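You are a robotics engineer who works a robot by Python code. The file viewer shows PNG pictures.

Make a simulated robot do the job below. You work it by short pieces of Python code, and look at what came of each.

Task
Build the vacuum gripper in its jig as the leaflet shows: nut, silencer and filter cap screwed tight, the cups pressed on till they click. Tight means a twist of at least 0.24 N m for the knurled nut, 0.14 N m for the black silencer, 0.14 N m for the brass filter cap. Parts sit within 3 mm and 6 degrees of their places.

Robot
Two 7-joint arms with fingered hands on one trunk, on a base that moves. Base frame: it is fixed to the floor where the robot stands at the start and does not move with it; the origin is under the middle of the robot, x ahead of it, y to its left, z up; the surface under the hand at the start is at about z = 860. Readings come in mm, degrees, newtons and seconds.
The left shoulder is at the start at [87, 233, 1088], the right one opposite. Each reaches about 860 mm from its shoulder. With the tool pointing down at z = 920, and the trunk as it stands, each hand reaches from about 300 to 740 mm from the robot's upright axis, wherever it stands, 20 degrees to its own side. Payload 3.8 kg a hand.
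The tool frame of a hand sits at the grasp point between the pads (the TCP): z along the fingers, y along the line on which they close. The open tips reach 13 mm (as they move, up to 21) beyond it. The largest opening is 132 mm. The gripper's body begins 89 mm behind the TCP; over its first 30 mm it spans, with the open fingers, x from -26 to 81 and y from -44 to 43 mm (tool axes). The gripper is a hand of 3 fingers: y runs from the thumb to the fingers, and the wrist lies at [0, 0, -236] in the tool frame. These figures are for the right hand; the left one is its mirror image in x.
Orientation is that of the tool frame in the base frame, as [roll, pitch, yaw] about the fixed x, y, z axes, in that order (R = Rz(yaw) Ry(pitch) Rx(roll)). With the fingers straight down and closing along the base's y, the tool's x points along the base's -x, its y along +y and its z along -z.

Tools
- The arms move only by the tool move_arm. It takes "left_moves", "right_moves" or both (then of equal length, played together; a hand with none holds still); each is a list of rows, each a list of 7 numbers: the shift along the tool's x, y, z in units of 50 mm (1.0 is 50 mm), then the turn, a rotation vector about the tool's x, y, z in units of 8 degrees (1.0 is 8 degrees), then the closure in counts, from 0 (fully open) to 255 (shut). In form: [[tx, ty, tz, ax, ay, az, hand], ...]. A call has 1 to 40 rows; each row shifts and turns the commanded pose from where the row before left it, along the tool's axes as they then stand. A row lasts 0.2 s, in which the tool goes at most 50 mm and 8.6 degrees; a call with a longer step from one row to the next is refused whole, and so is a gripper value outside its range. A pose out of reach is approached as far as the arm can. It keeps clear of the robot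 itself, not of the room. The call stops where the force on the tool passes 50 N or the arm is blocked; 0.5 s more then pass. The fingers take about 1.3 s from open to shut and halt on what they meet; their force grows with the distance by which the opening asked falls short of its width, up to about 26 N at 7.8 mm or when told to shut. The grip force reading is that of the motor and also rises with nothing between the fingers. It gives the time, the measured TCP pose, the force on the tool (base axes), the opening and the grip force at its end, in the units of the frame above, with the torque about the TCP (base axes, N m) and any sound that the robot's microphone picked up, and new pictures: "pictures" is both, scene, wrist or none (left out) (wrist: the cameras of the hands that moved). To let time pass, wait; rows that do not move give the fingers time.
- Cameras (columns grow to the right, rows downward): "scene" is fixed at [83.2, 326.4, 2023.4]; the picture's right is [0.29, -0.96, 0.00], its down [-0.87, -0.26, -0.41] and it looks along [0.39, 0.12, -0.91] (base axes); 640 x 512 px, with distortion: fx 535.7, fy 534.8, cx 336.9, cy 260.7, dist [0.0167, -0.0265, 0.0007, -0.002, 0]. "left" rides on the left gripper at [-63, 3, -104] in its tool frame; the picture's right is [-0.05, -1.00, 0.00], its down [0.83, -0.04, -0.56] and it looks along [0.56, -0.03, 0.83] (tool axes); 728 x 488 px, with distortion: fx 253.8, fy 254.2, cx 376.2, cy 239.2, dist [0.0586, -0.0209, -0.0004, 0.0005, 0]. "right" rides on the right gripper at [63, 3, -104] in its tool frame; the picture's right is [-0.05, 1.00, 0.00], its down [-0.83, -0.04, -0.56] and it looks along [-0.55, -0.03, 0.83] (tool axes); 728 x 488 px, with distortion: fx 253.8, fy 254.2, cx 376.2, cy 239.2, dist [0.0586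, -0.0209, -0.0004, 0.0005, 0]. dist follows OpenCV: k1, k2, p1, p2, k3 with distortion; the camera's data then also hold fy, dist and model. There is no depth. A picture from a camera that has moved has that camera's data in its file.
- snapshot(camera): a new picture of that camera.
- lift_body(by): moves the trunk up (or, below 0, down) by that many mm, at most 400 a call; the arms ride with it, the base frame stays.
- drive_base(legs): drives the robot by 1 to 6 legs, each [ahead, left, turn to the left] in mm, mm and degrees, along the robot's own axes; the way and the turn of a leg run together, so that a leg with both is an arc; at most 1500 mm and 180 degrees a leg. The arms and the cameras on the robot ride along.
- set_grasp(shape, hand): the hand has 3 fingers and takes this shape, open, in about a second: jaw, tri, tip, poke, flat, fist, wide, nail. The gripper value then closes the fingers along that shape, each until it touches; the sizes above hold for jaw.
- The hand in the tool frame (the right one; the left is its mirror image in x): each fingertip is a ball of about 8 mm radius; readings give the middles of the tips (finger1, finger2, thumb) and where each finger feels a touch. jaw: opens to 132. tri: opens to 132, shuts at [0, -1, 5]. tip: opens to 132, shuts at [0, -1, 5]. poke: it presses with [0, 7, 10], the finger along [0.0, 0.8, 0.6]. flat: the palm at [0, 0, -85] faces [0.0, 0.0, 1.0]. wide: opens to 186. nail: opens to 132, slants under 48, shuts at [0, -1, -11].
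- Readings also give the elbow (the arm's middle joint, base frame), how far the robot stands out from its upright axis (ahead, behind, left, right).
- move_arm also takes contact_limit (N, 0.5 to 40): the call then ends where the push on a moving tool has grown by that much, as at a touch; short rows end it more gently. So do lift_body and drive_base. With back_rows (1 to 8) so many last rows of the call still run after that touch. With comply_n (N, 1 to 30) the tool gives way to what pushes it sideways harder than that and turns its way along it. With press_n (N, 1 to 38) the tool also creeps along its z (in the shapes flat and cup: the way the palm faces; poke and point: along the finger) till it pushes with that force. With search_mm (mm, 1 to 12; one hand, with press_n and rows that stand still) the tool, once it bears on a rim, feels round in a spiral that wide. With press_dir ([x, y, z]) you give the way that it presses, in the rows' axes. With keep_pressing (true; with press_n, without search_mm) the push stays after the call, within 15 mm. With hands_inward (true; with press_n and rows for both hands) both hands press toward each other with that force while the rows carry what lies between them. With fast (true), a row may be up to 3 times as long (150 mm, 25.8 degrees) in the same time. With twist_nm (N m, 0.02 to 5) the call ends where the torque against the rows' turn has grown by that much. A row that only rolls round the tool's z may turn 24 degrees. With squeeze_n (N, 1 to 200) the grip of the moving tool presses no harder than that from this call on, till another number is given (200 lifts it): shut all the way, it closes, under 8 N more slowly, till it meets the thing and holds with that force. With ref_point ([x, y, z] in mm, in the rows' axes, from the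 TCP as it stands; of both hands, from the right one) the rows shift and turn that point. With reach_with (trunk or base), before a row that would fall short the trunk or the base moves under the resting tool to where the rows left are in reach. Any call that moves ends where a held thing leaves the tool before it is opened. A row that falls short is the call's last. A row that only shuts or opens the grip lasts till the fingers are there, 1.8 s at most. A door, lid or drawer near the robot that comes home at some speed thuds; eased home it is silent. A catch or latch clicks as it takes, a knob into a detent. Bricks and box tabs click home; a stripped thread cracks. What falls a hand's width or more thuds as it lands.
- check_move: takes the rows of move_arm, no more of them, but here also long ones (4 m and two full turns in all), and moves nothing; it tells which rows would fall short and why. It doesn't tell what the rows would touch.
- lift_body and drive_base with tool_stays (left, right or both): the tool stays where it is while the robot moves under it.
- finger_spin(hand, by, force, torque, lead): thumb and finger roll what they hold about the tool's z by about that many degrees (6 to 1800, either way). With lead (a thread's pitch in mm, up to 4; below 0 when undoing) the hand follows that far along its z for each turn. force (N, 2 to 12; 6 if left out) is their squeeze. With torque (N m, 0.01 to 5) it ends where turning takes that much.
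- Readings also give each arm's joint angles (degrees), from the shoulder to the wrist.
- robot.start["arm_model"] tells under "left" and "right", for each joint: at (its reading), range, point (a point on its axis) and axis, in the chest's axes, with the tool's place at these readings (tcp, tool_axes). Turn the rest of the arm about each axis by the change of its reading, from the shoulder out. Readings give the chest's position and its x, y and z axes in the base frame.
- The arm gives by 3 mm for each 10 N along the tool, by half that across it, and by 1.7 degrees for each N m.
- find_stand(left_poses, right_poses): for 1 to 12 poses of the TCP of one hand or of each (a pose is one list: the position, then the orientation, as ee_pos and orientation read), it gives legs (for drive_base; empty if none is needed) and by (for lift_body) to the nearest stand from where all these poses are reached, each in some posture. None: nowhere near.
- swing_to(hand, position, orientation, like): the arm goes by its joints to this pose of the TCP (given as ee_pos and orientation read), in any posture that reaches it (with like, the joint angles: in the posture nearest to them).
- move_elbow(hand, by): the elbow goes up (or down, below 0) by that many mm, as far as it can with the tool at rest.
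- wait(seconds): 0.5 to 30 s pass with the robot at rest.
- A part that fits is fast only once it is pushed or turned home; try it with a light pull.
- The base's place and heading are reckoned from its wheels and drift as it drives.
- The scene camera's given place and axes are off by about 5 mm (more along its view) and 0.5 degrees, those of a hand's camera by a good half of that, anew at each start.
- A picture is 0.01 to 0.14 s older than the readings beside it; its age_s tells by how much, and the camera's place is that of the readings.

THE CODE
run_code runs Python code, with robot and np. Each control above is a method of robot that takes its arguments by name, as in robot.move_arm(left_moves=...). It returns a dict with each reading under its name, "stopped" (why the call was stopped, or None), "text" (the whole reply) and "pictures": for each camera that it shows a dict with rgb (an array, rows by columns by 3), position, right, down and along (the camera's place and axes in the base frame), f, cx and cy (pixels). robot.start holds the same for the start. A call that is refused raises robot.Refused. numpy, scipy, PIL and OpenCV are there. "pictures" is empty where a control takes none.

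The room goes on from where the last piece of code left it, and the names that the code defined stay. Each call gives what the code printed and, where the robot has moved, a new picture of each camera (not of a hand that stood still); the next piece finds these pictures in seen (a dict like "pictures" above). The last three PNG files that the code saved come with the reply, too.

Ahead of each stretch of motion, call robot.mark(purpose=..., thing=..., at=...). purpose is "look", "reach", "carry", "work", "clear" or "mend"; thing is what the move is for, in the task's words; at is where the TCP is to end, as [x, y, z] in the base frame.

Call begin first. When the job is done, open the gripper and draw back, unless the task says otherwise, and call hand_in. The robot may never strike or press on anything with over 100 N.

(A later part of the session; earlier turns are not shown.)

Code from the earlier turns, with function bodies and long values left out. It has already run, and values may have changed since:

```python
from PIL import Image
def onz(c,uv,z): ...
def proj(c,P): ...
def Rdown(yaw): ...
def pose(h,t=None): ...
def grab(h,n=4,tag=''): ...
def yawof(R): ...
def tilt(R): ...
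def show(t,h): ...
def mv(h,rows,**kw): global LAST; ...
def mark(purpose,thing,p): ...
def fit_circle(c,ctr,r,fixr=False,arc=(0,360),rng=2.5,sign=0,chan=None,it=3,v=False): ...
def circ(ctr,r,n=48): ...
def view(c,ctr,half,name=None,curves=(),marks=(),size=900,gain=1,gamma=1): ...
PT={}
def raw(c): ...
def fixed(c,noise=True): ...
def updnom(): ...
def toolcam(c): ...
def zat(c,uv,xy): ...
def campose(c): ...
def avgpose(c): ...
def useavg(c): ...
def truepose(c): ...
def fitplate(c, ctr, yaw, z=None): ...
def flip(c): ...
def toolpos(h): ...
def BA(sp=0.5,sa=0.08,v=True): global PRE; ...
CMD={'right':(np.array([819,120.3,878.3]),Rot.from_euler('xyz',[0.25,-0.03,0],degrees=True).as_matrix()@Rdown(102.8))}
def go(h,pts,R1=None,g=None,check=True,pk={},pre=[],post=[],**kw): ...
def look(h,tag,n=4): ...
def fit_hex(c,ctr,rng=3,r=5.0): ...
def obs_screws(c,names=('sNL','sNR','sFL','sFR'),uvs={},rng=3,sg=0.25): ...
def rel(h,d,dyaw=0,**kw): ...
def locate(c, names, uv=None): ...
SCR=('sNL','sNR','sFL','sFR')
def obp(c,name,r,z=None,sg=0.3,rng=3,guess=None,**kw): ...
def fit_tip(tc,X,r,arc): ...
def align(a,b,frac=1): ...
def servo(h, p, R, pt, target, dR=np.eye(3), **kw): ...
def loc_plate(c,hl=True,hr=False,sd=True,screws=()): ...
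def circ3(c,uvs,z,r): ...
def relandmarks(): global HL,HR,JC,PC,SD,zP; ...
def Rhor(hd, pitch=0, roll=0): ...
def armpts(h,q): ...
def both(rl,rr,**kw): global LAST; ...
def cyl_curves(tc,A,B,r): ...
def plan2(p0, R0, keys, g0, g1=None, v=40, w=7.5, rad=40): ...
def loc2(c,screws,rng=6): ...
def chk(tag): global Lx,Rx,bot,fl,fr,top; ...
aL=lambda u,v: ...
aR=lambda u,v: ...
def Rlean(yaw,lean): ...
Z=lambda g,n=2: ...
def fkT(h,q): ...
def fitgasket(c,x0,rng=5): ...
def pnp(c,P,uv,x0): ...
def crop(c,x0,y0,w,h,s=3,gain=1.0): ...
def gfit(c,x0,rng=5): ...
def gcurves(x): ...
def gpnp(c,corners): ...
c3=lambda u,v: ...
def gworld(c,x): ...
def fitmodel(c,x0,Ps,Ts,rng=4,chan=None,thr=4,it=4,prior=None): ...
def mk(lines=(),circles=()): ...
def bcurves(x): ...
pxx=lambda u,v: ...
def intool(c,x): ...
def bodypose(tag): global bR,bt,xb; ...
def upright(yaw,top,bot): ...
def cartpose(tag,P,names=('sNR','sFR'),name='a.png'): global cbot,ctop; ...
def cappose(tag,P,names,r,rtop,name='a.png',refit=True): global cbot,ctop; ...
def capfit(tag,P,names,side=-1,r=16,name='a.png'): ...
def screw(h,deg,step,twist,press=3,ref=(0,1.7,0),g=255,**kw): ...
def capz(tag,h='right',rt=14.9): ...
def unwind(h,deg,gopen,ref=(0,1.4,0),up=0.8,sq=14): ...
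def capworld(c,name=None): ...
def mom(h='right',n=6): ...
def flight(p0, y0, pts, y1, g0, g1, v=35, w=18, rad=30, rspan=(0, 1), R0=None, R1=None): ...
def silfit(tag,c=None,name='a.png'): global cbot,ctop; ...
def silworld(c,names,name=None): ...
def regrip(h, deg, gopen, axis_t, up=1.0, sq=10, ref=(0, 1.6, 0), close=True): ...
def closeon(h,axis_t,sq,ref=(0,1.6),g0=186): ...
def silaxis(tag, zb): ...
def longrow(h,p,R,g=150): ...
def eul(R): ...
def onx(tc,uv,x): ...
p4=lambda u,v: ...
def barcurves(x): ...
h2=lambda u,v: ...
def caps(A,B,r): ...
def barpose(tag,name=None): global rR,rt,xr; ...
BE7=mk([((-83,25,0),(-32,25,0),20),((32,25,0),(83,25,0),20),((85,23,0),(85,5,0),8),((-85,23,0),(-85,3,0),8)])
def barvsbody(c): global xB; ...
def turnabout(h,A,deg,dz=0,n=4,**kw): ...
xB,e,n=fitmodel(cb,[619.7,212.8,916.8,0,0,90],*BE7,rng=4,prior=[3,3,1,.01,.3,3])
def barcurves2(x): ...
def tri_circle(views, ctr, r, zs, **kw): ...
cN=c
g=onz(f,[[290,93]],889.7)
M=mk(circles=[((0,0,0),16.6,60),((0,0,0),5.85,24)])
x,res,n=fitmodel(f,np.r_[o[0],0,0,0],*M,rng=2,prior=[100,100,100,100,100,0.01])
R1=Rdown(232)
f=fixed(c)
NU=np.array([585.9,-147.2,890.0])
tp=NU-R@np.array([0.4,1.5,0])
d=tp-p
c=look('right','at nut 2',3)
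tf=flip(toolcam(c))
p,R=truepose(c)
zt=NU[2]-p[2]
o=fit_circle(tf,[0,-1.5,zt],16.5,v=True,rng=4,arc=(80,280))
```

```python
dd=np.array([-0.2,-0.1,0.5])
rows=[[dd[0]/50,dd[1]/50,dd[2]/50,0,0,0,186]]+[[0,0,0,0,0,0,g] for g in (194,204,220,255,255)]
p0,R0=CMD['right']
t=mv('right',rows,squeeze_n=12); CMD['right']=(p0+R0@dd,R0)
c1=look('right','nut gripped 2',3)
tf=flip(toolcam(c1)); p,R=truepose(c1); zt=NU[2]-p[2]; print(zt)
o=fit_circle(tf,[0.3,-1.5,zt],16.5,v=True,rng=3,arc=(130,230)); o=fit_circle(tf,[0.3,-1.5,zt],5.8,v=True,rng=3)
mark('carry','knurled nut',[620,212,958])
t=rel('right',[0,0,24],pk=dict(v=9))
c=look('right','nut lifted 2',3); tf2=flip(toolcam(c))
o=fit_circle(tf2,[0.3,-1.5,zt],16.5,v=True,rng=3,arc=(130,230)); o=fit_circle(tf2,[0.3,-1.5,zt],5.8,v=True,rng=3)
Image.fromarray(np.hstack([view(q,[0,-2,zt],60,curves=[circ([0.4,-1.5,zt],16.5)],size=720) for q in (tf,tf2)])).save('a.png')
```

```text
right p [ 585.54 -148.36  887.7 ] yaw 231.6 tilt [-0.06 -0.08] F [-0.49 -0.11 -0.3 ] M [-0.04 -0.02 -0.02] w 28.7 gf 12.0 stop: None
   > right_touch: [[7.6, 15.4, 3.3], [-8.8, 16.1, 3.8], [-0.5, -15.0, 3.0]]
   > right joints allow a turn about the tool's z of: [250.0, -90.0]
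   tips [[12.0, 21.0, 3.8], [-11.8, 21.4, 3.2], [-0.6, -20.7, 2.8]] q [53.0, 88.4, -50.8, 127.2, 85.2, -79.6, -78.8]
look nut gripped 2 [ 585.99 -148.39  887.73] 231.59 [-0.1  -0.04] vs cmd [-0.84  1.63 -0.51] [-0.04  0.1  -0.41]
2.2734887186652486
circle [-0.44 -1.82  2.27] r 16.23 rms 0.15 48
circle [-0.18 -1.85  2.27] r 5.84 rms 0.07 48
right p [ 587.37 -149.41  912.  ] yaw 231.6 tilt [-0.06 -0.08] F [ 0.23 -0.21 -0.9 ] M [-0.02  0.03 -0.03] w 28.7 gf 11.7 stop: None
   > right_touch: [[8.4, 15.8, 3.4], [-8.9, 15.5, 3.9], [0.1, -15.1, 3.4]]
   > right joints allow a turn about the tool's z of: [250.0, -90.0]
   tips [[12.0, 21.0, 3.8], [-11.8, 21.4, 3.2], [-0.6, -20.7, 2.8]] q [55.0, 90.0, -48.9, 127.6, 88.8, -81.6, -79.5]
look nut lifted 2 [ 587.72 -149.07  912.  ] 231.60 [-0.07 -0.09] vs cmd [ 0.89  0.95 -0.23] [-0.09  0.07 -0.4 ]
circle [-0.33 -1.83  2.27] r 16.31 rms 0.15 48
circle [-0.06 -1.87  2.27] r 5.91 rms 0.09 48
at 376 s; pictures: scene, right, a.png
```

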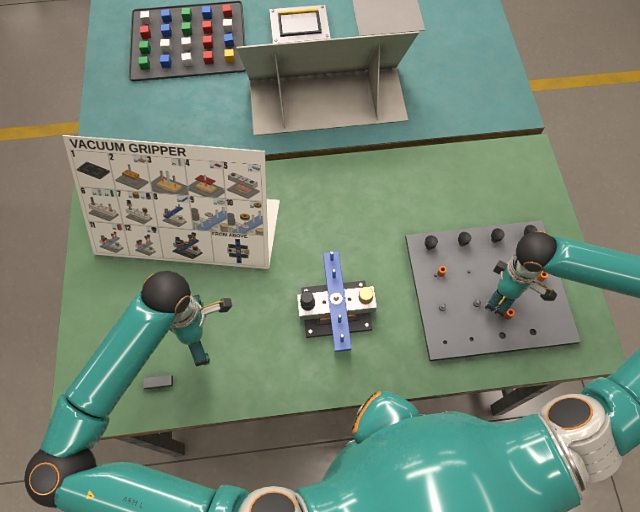

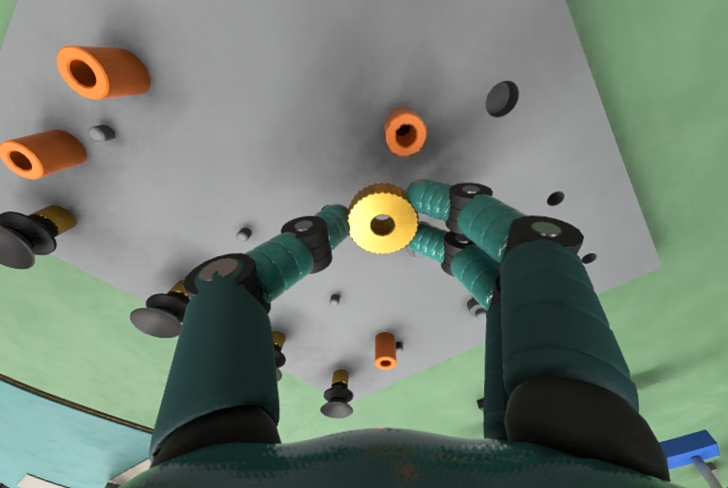

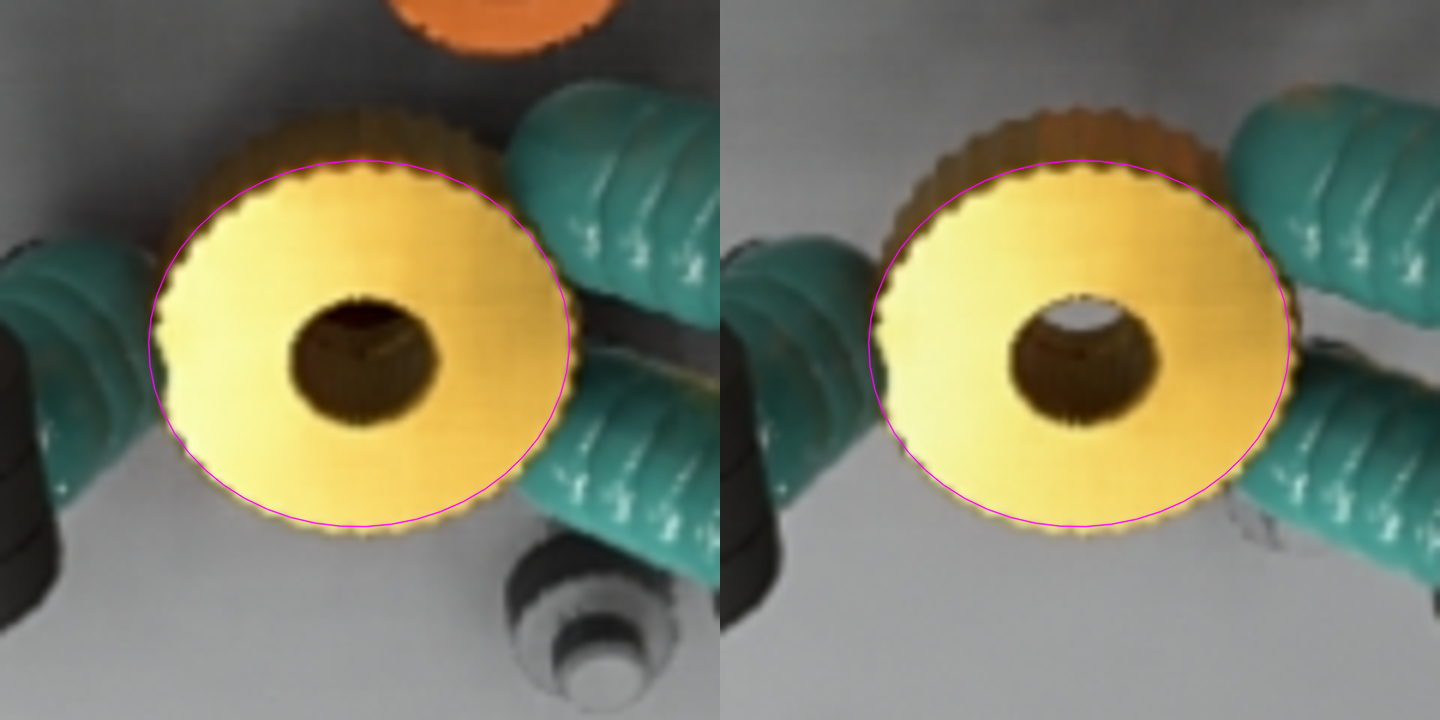

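```python
NT=np.array([-0.1,1.85,-2.0]); ST=np.array([619.9,213.8,950.9])
R1=Rdown(225); tp=ST-R1@NT; tp[2]=973
tq=tp+np.array([-1.0,0,0])
p0,R0=CMD['right']
t=go('right',[p0+[0,0,45],(610,90,992),tq+[0,0,18],tq],R1,pk=dict(v=32,rad=45))
c=look('right','nut over stud',3)
tf=flip(toolcam(c))
print(fit_circle(tf,[-0.1,-1.85,2.27],5.85,v=True,rng=2))
f=fixed(c)
view(f,ST,(220,165),'b.png',curves=[circ(ST,5),circ([620.1,214.2,932],13.5)],marks=[PT[n] for n in SCR],size=1320)
```

```text
right p [618.6  215.02 973.8 ] yaw 225.0 tilt [ 0.14 -0.  ] F [-0.23  0.21 -1.1 ] M [-0.01 -0.03  0.01] w 28.8 gf 11.6 stop: None
   > right_touch: [[7.8, 16.3, 4.1], [-9.1, 15.9, 4.4], [0.2, -15.4, 2.2]]
   > right joints allow a turn about the tool's z of: [220.0, -120.0]
   tips [[12.0, 21.0, 3.8], [-11.8, 21.4, 3.2], [-0.6, -20.7, 2.8]] q [94.8, 28.7, -64.6, 90.9, 86.9, -97.5, -44.6]
look nut over stud [618.68 215.39 973.06] 225.06 [0.16 0.02] vs cmd [-1.46  2.97  0.06] [ 0.02 -0.16  0.06]
circle [-0.17 -1.83  2.27] r 5.85 rms 0.14 47
(array([-0.17, -1.83,  2.27]), np.float64(5.851496641336253), np.float64(0.13581417565397866))
b.png origin (154, 37) scale 3
at 379 s; pictures: scene, right, b.png
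```

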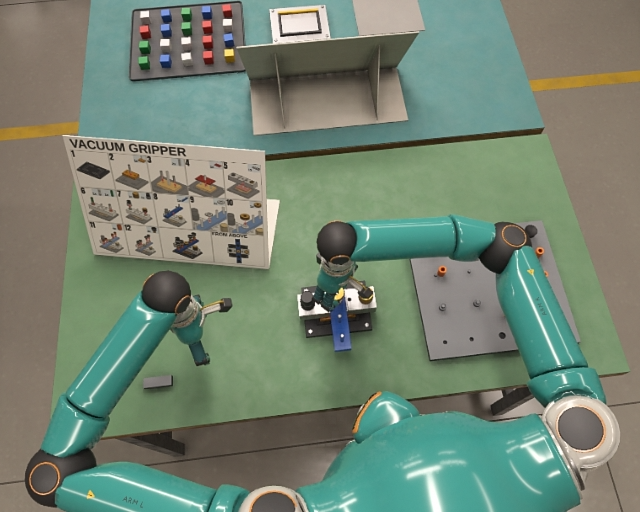

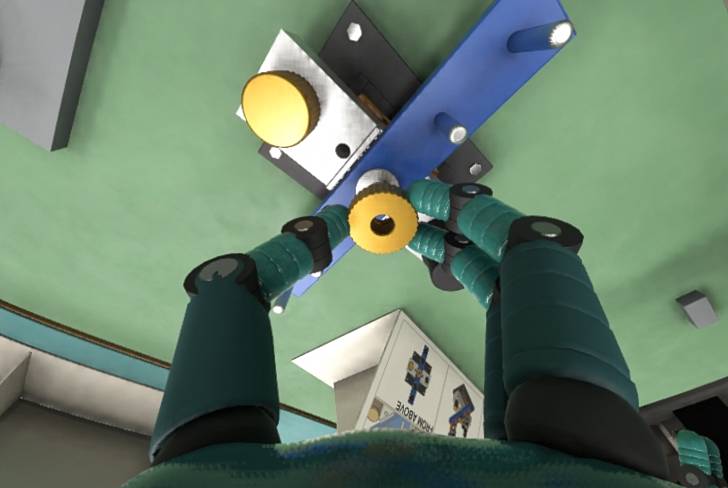

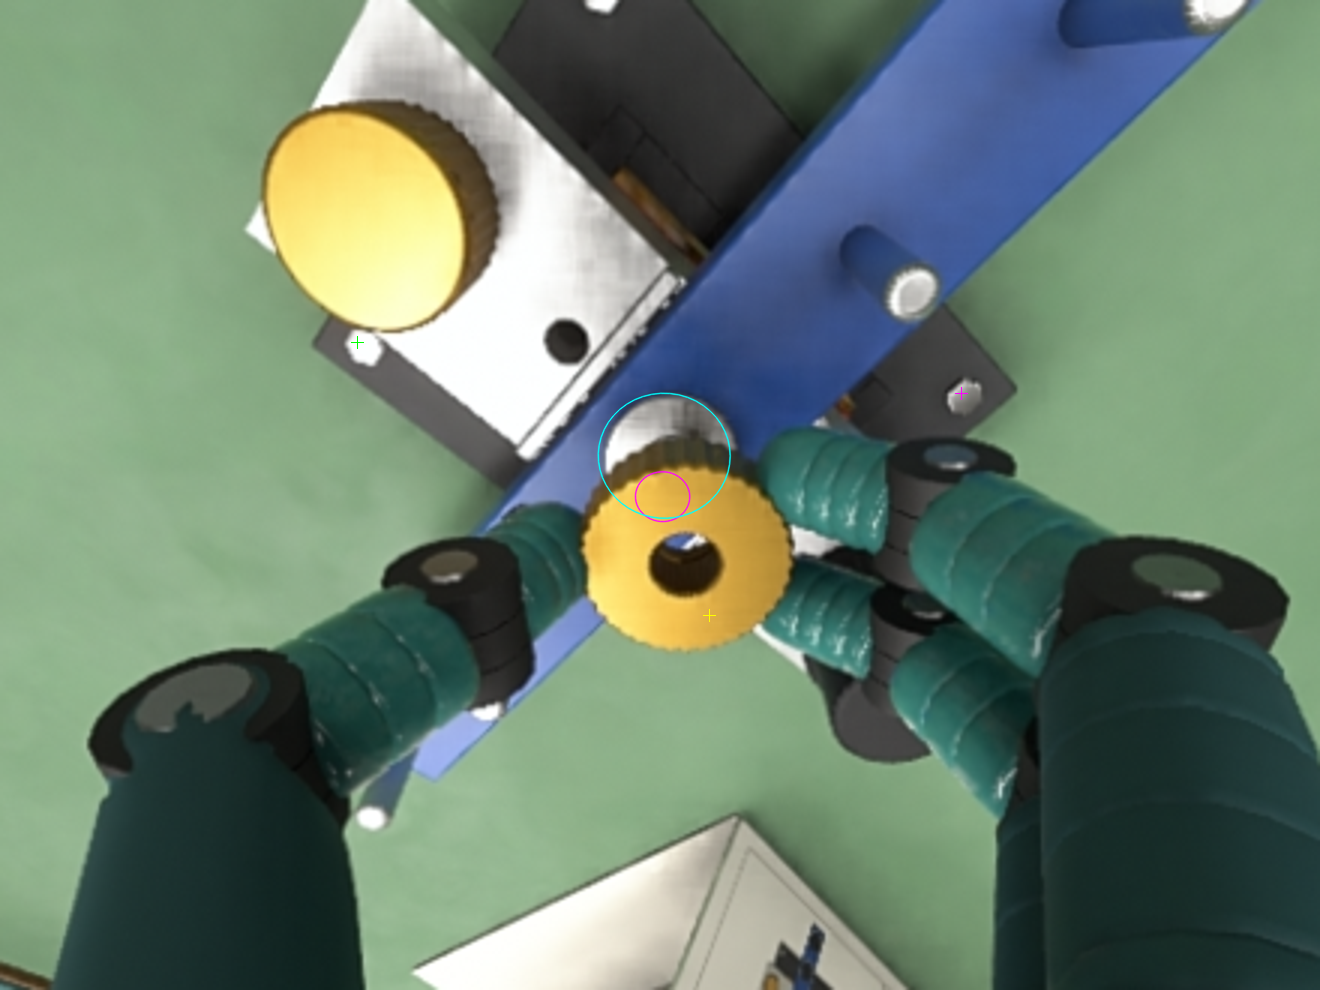

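```python
obs_screws(c,('sNL','sNR'),rng=4); locate(c,SCR); f=fixed(c); p,R=truepose(c); print(p,yawof(R),tilt(R))
print('washer',fit_circle(f,[620,214.2,932],13.5,fixr=True,arc=(160,290),rng=3))
for dd in (-53,-96): print(dd,fit_circle(f,[621.5+dd,212.8,963],3.4,rng=3))
print('nut axis',p+R@NT,'err',ST-(p+R@NT))
view(f,ST,(130,110),'b.png',curves=[circ(ST,5),circ([620.1,214.2,932],13.5),circ([568.7,212.8,963],3.4)],marks=[PT[n] for n in SCR],size=1300)
```

```text
nut over stud sNL [0.19 1.65 0.  ] r 4.89 rms 0.12
nut over stud sNR [-0.33  1.88  0.  ] r 4.68 rms 0.06
n [ 0.13 -1.41  0.27 -0.09 -0.01  0.09] res [ 0.86 -0.62 -1.16  0.24]
[618.76 213.89 973.27] 225.145024456104 [ 0.17 -0.07]
washer (array([619.75, 214.41, 932.  ]), 13.5, np.float64(0.23234289341424774))
-53 (array([568.37, 213.56, 963.  ]), np.float64(3.029851548972141), np.float64(0.23878116471286784))
-96 (array([524.78, 213.72, 963.  ]), np.float64(2.9797918493308266), np.float64(0.17333802152314984))
nut axis [617.51 215.26 975.27] err [  2.39  -1.46 -24.37]
b.png origin (247, 94) scale 5
at 379 s; pictures: b.png
```

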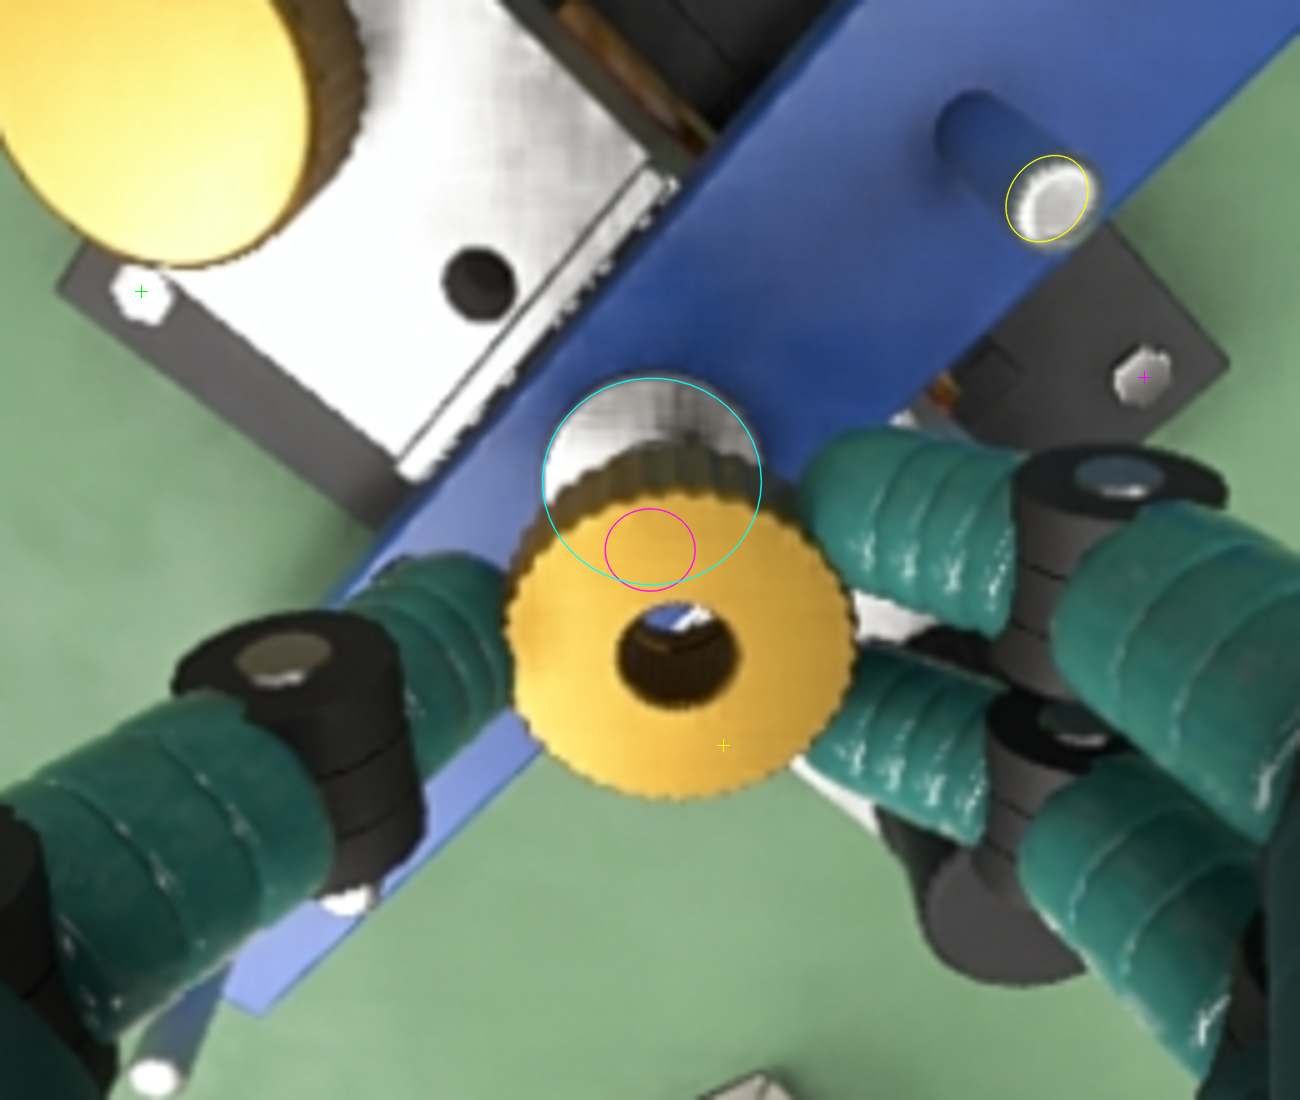

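```python
def nutlook(tag):
    c=look('right',tag,3); obs_screws(c,('sNL','sNR'),rng=4); locate(c,SCR); f=fixed(c); p,R=truepose(c); print(p,'%.2f'%yawof(R),tilt(R))
    return c,f,p,R
t=rel('right',[1.3,-0.7,-6.0],pk=dict(v=3),contact_limit=2.5)
c,f,p,R=nutlook('nut at stud')
print('washer',fit_circle(f,[620,214.2,932],13.5,fixr=True,arc=(180,270),rng=3))
print(-53,fit_circle(f,[568.5,213.2,963],3.2,rng=3))
print('nut axis',p+R@NT,'err',ST-(p+R@NT))
view(f,ST,(70,60),'b.png',curves=[circ(ST,5),circ([620.1,214.2,932],13.5)],size=1120)
```

```text
right p [621.14 212.12 967.2 ] yaw 225.0 tilt [ 0.14 -0.  ] F [ 0.07  0.41 -0.7 ] M [0.02 0.   0.01] w 28.8 gf 12.1 stop: None
   > right_touch: [[7.0, 16.3, 3.8], [-9.0, 15.6, 4.1], [0.1, -14.5, 3.1]]
   > right joints allow a turn about the tool's z of: [220.0, -120.0]
   tips [[12.0, 21.0, 3.8], [-11.8, 21.4, 3.2], [-0.6, -20.7, 2.8]] q [94.3, 28.9, -64.9, 90.7, 86.4, -97.1, -45.1]
look nut at stud [621.3  212.88 967.3 ] 225.04 [0.16 0.07] vs cmd [-0.14  1.16  0.3 ] [ 0.07 -0.16  0.04]
nut at stud sNL [0.52 0.38 0.  ] r 4.90 rms 0.13
nut at stud sNR [0.1 0.6 0. ] r 4.65 rms 0.07
n [-0.18 -0.44  0.23 -0.02  0.01  0.07] res [ 0.79 -0.48 -0.7   0.27]
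[621.05 212.46 967.51] 225.11 [0.14 0.05]
washer (array([619.78, 213.59, 932.  ]), 13.5, np.float64(0.22157737703692354))
-53 (array([568.5 , 213.19, 963.  ]), np.float64(3.1717338952074994), np.float64(0.24225742840474881))
nut axis [619.8  213.84 969.51] err [  0.1   -0.04 -18.61]
b.png origin (311, 147) scale 8
at 380 s; pictures: scene, right, b.png
```

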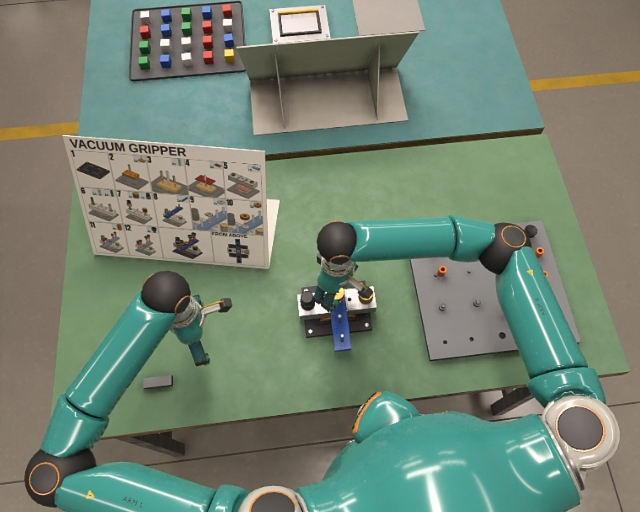

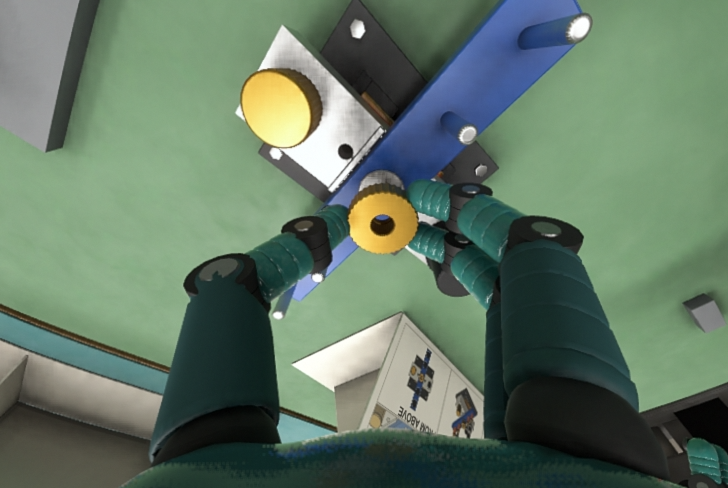

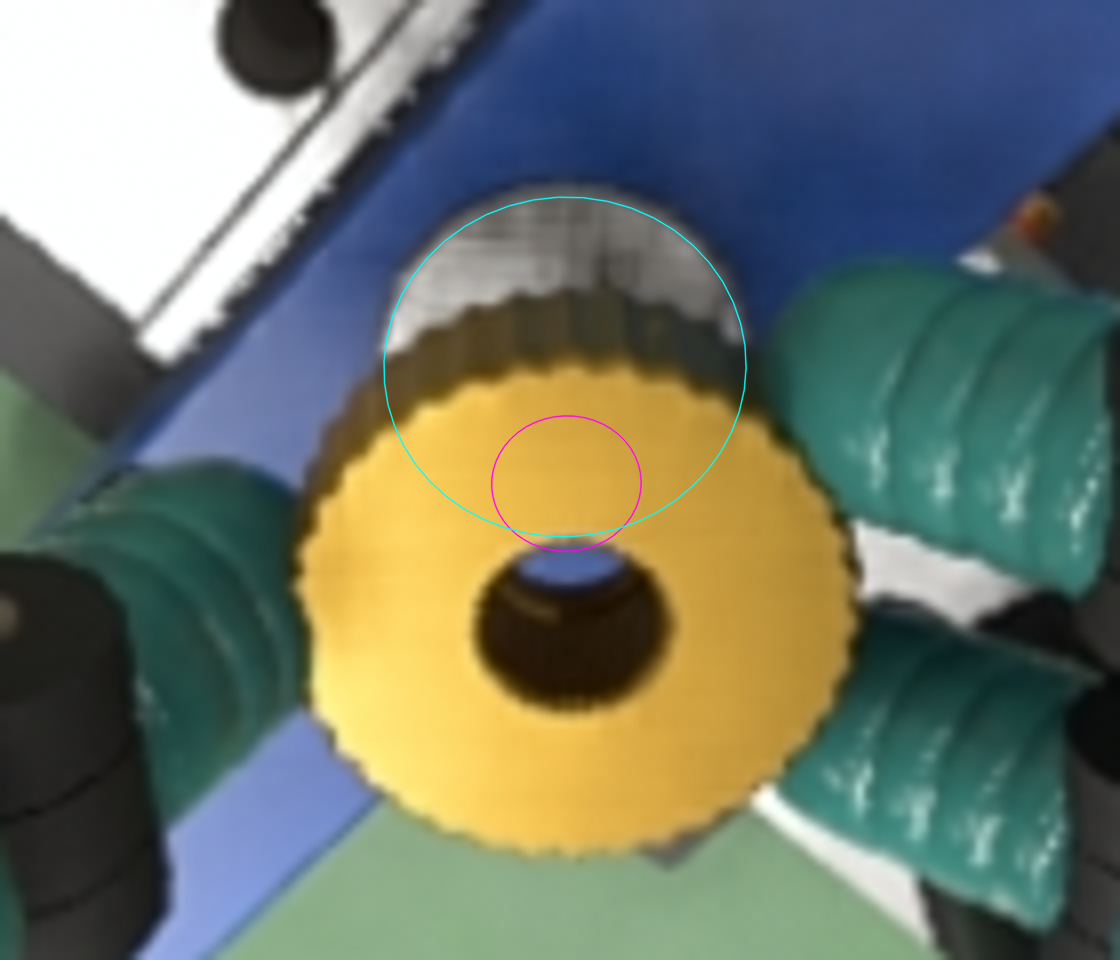

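```python
t=rel('right',[0,0,-20],pk=dict(v=1.6),contact_limit=3)
c,f,p,R=nutlook('nut on stud')
tf=flip(toolcam(c)); o=fit_circle(tf,[-0.1,-1.85,2.27],5.85,v=True,rng=2)
print('nut axis',p+R@NT,'err',ST-(p+R@NT))
view(f,ST,(70,60),'b.png',curves=[circ(ST,5),circ([620.1,214.2,932],13.5)],size=1120,gain=1.3,gamma=0.8)
```

```text
right p [620.67 211.57 952.4 ] yaw 225.0 tilt [ 0.14 -0.  ] F [-0.89 -0.04 -0.8 ] M [ 0.02  0.02 -0.02] w 28.8 gf 12.1 stop: stopped in row 13 (right hand): the force on the tool changed by as much as was asked; the commanded pose now lies on the row's line, as far along as the tool got
   > right_touch: [[7.9, 15.1, 5.2], [-9.2, 16.1, 3.7], [0.4, -15.0, 3.0]]
   > right joints allow a turn about the tool's z of: [220.0, -120.0]
   > stopped in row 13 (right hand): the force on the tool changed by as much as was asked; the commanded pose now lies on the row's line, as far along as the tool got
   tips [[12.0, 21.0, 3.8], [-11.8, 21.4, 3.2], [-0.6, -20.7, 2.8]] q [92.8, 28.6, -65.7, 90.8, 85.0, -95.9, -45.3]
   CMD reset
look nut on stud [621.16 212.38 952.15] 225.05 [0.17 0.06] vs cmd [ 0.49  0.82 -0.25] [ 0.06 -0.03  0.05]
nut on stud sNL [0.2  0.46 0.  ] r 4.95 rms 0.11
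nut on stud sNR [-0.25  0.26  0.  ] r 4.70 rms 0.05
n [ 0.1  -0.2  -0.21 -0.02 -0.01  0.09] res [ 0.59 -0.81 -0.54  0.52]
[621.21 212.22 951.93] 225.14 [0.18 0.04]
circle [-0.37 -2.01  2.27] r 5.73 rms 0.19 45
nut axis [619.96 213.59 953.93] err [-0.06  0.21 -3.03]
b.png origin (312, 162) scale 8
at 383 s; pictures: scene, right, b.png
```

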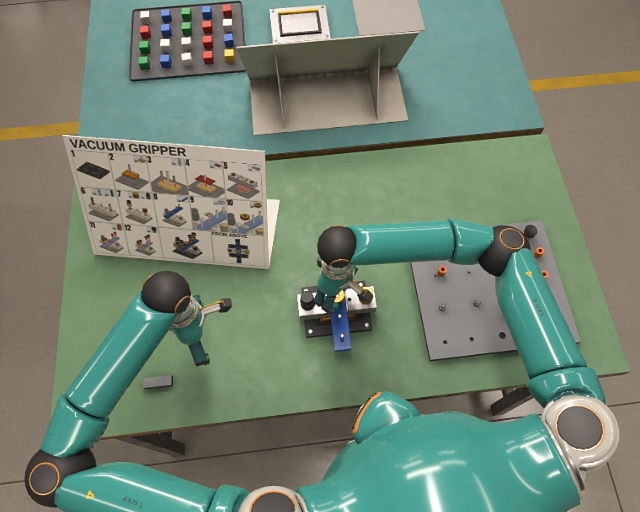

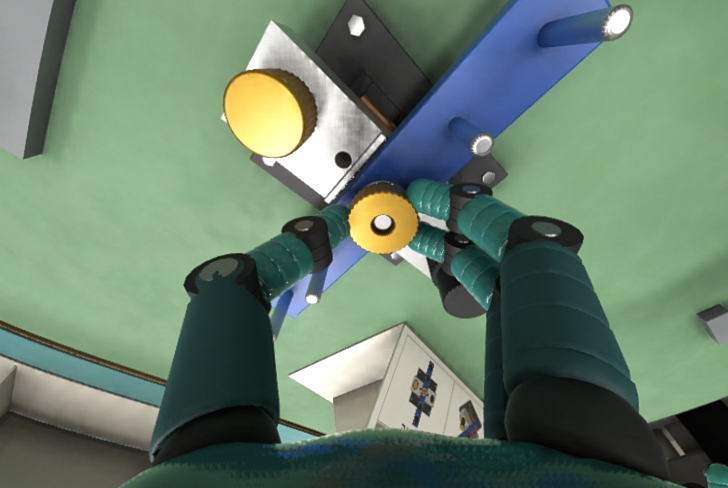

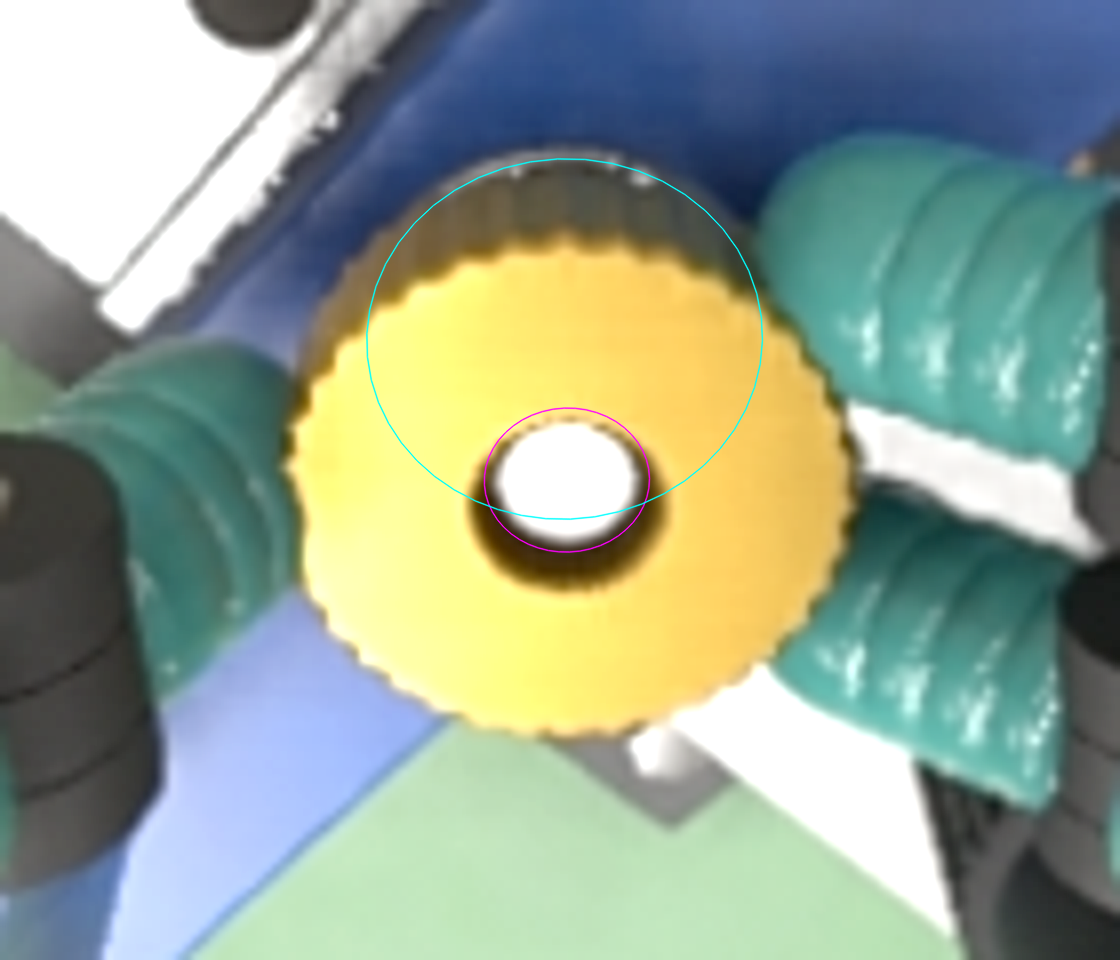

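```python
mark('work','knurled nut',[621.2,212.2,947])
t=robot.finger_spin(hand='right',by=360,force=6,torque=0.1,lead=1.7); LAST=t; CMD['right']=pose('right'); show(t,'right')
print(t['text'].split('clock')[0], [k for k in t.keys()])
c,f,p,R=nutlook('nut 360')
def nutfit(f,z0):
    M=mk(circles=[((0,0,0),16.5,40,(170,280)),((0,0,0),16.5,30,(15,75))])
    out=[]
    for z in (z0-2,z0,z0+2):
        o=fit_circle(f,onz(f,[proj(f,[ST[0],ST[1],z0])],z),16.5,fixr=True,arc=(180,270),rng=3); 
        out.append((z,np.round(o[0],2)))
    print(out)
nutfit(f,952)
view(f,ST,(70,60),'b.png',curves=[circ(ST,4.1),circ([ST[0],ST[1],952],16.5),circ([ST[0],ST[1],952],5.85)],size=1120,gain=1.2,gamma=0.8)
```

```text
right p [620.49 229.95 961.5 ] yaw 180.5 tilt [0.19 1.2 ] F [-0.56  1.68 -0.4 ] M [0.02 0.05 0.  ] w 90.2 gf 5.8 stop: the grip shut on nothing
   > right_touch: [[9.8, 52.7, 7.9], [-7.3, 48.2, 7.2], [0.9, -40.3, 5.1]]
   > fingers rolled: 227.0
   > strokes: 3
   > stopped: the grip shut on nothing
   tips [[11.7, 58.4, 5.6], [-11.6, 50.9, 5.4], [0.0, -47.9, 5.1]] q [91.3, 24.8, -61.2, 88.3, 82.0, -99.1, -1.0]
 ['stopped', 'text', 'clock', 'left_ee_pos', 'left_orientation', 'left_ft_force', 'left_mean force', 'left_moment', 'left_gripper_width', 'left_grip_force', 'left_shape', 'left_fingertips', 'left_joint angles', 'left_elbow', 'right_ee_pos', 'right_orientation', 'right_ft_force', 'right_mean force', 'right_moment', 'right_gripper_width', 'right_grip_force', 'right_shape', 'right_fingertips', 'right_touch', 'right_joint angles', 'right_elbow', 'trunk travel left (down, up)', 'robot x, y, heading', 'stands out', 'chest position', 'chest axes', 'fingers rolled', 'strokes', 'pictures']
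look nut 360 [620.3  230.89 961.36] 180.51 [0.14 1.28] vs cmd [-0.19  0.93 -0.14] [0.08 0.05 0.02]
nut 360 sNL [1.37 0.19 0.  ] r 4.80 rms 0.07
nut 360 sNR [ 1.11 -0.55  0.  ] r 4.86 rms 0.08
n [-0.95  0.07 -0.83  0.01  0.06  0.05] res [-0.55 -0.8   0.54  0.23]
[619.24 231.04 960.47] 180.57 [0.08 1.29]
[(950, array([620.59, 214.31, 950.  ])), (952, array([619.9 , 214.75, 952.  ])), (954, array([619.47, 214.74, 954.  ]))]
b.png origin (274, 156) scale 8
at 444 s; pictures: scene, right, b.png
```

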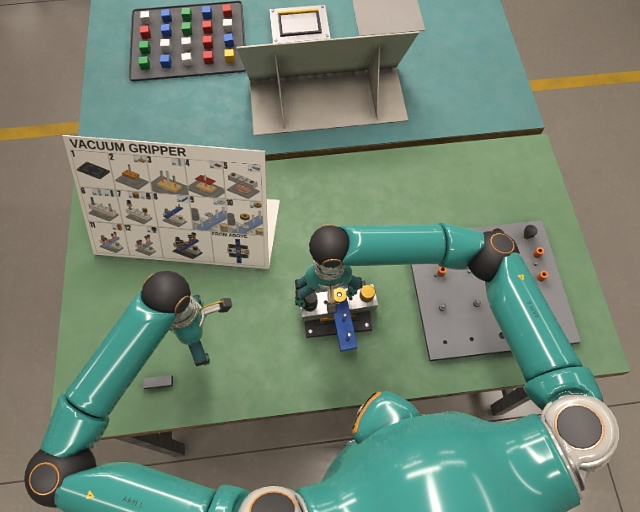

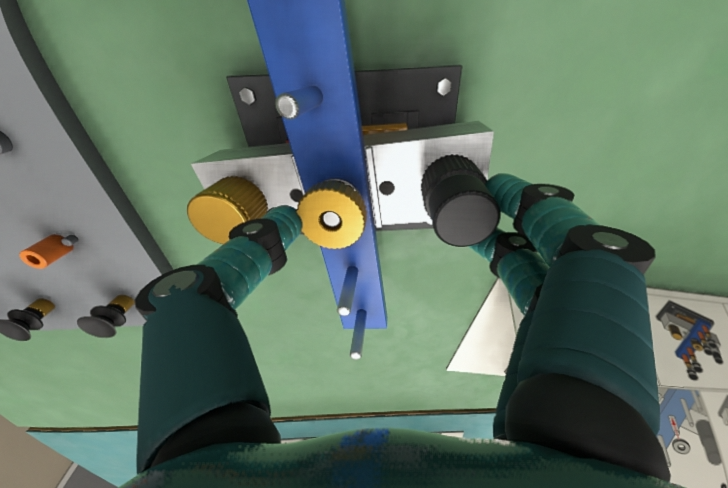

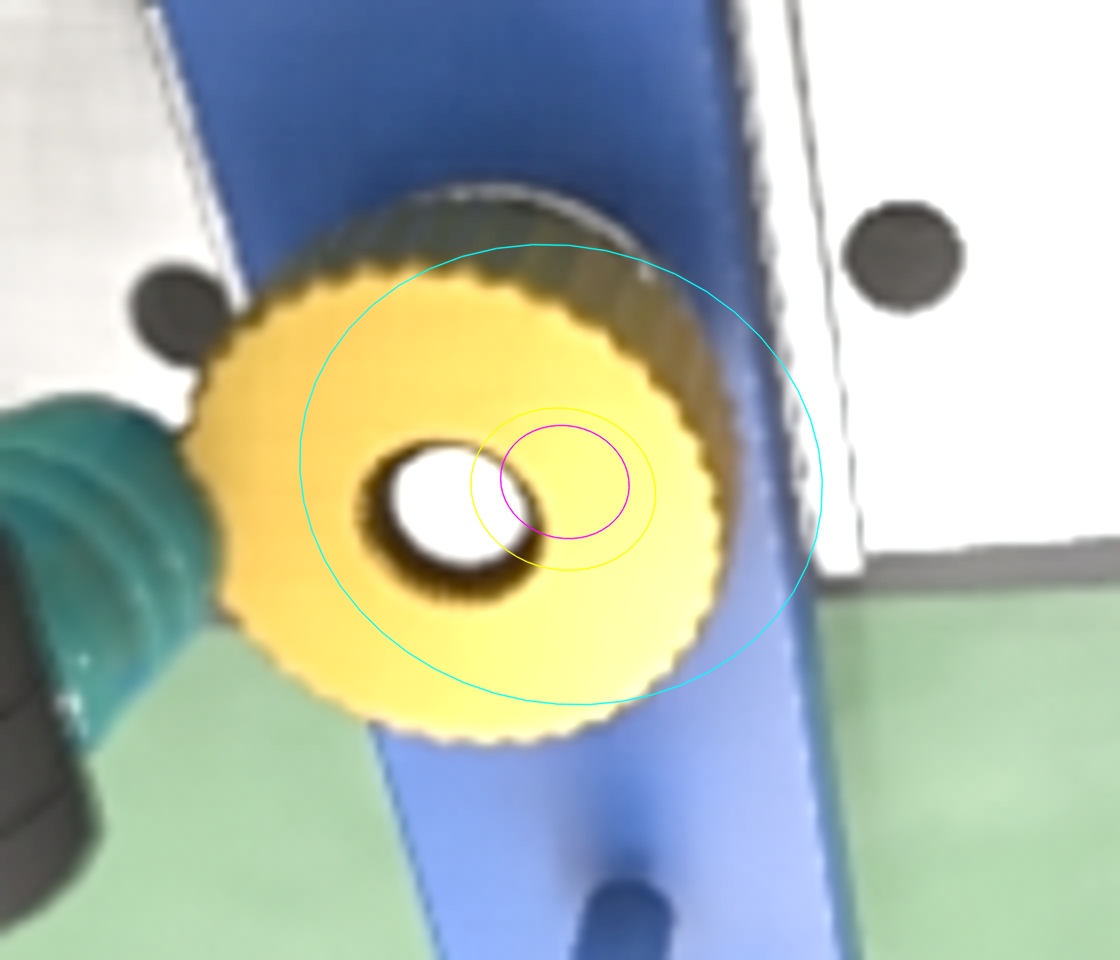

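```python
print(t['text'])
cS=c
Image.fromarray(crop(c,160,30,400,340,3,1.3)).save('a.png')
cs=grab('scene',4,'after spin'); view(cs,[338,305],(70,60),'b.png',size=1120)
for nm,x0 in (('a',[620,207,917,0,0,94]),):
    x,res,n=fitmodel(f,x0,*BE7,rng=5); print(x,res,n)
view(f,[360,190],(200,160),'c.png',curves=bcurves(x),size=1200)
print(xB)
```

```text
clock: 442.3
left_ee_pos: [294.5, 669.1, 1008.5]
left_orientation: [-180.0, -0.2, 124.1]
left_ft_force: [-0.2, -0.1, 0.7]
left_mean force: [-0.11, 0.01, -0.06]
left_moment: [0.01, -0.04, 0.01]
left_gripper_width: 74.3
left_grip_force: 0.0
left_shape: jaw
left_fingertips: [[-12.3, 44.8, 4.5], [12.0, 45.0, 5.3], [0.0, -46.6, 4.0]]
left_joint angles: [65.3, 78.4, -37.1, 114.1, 94.6, -102.9, 51.0]
left_elbow: [6.3, 727.0, 1176.4]
right_ee_pos: [471.7, 464.1, 961.5]
right_orientation: [178.8, 0.2, -155.3]
right_ft_force: [-1.2, 1.3, -0.4]
right_mean force: [-1.1, 2.14, -0.21]
right_moment: [0.0, 0.05, 0.0]
right_gripper_width: 90.2
right_grip_force: 5.8
right_shape: tip
right_fingertips: [[11.7, 58.4, 5.6], [-11.6, 50.9, 5.4], [0.0, -47.9, 5.1]]
right_touch: [[9.8, 52.7, 7.9], [-7.3, 48.2, 7.2], [0.9, -40.3, 5.1]]
right_joint angles: [91.3, 24.8, -61.2, 88.3, 82.0, -99.1, -1.0]
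right_elbow: [563.4, 177.9, 1148.4]
trunk travel left (down, up): [-467.0, 14.0]
robot x, y, heading: [127.1, 185.0, 33.7]
stands out: [483.0, 280.0, 588.0, 320.0]
chest position: [121.7, 179.7, 1171.3]
chest axes: [[0.8153, 0.5469, -0.1902], [-0.557, 0.8305, -0.0001], [0.1579, 0.106, 0.9817]]
fingers rolled: 227.0
strokes: 3
stopped: the grip shut on nothing
b.png origin (268, 245) scale 8
[617.21 218.44 919.21 -40.01  14.65  89.98] 0.08905246006383788 43
c.png origin (160, 30) scale 3
[619.62 212.65 916.89   0.     0.01  90.13]
at 448 s; pictures: a.png, b.png, c.png
```

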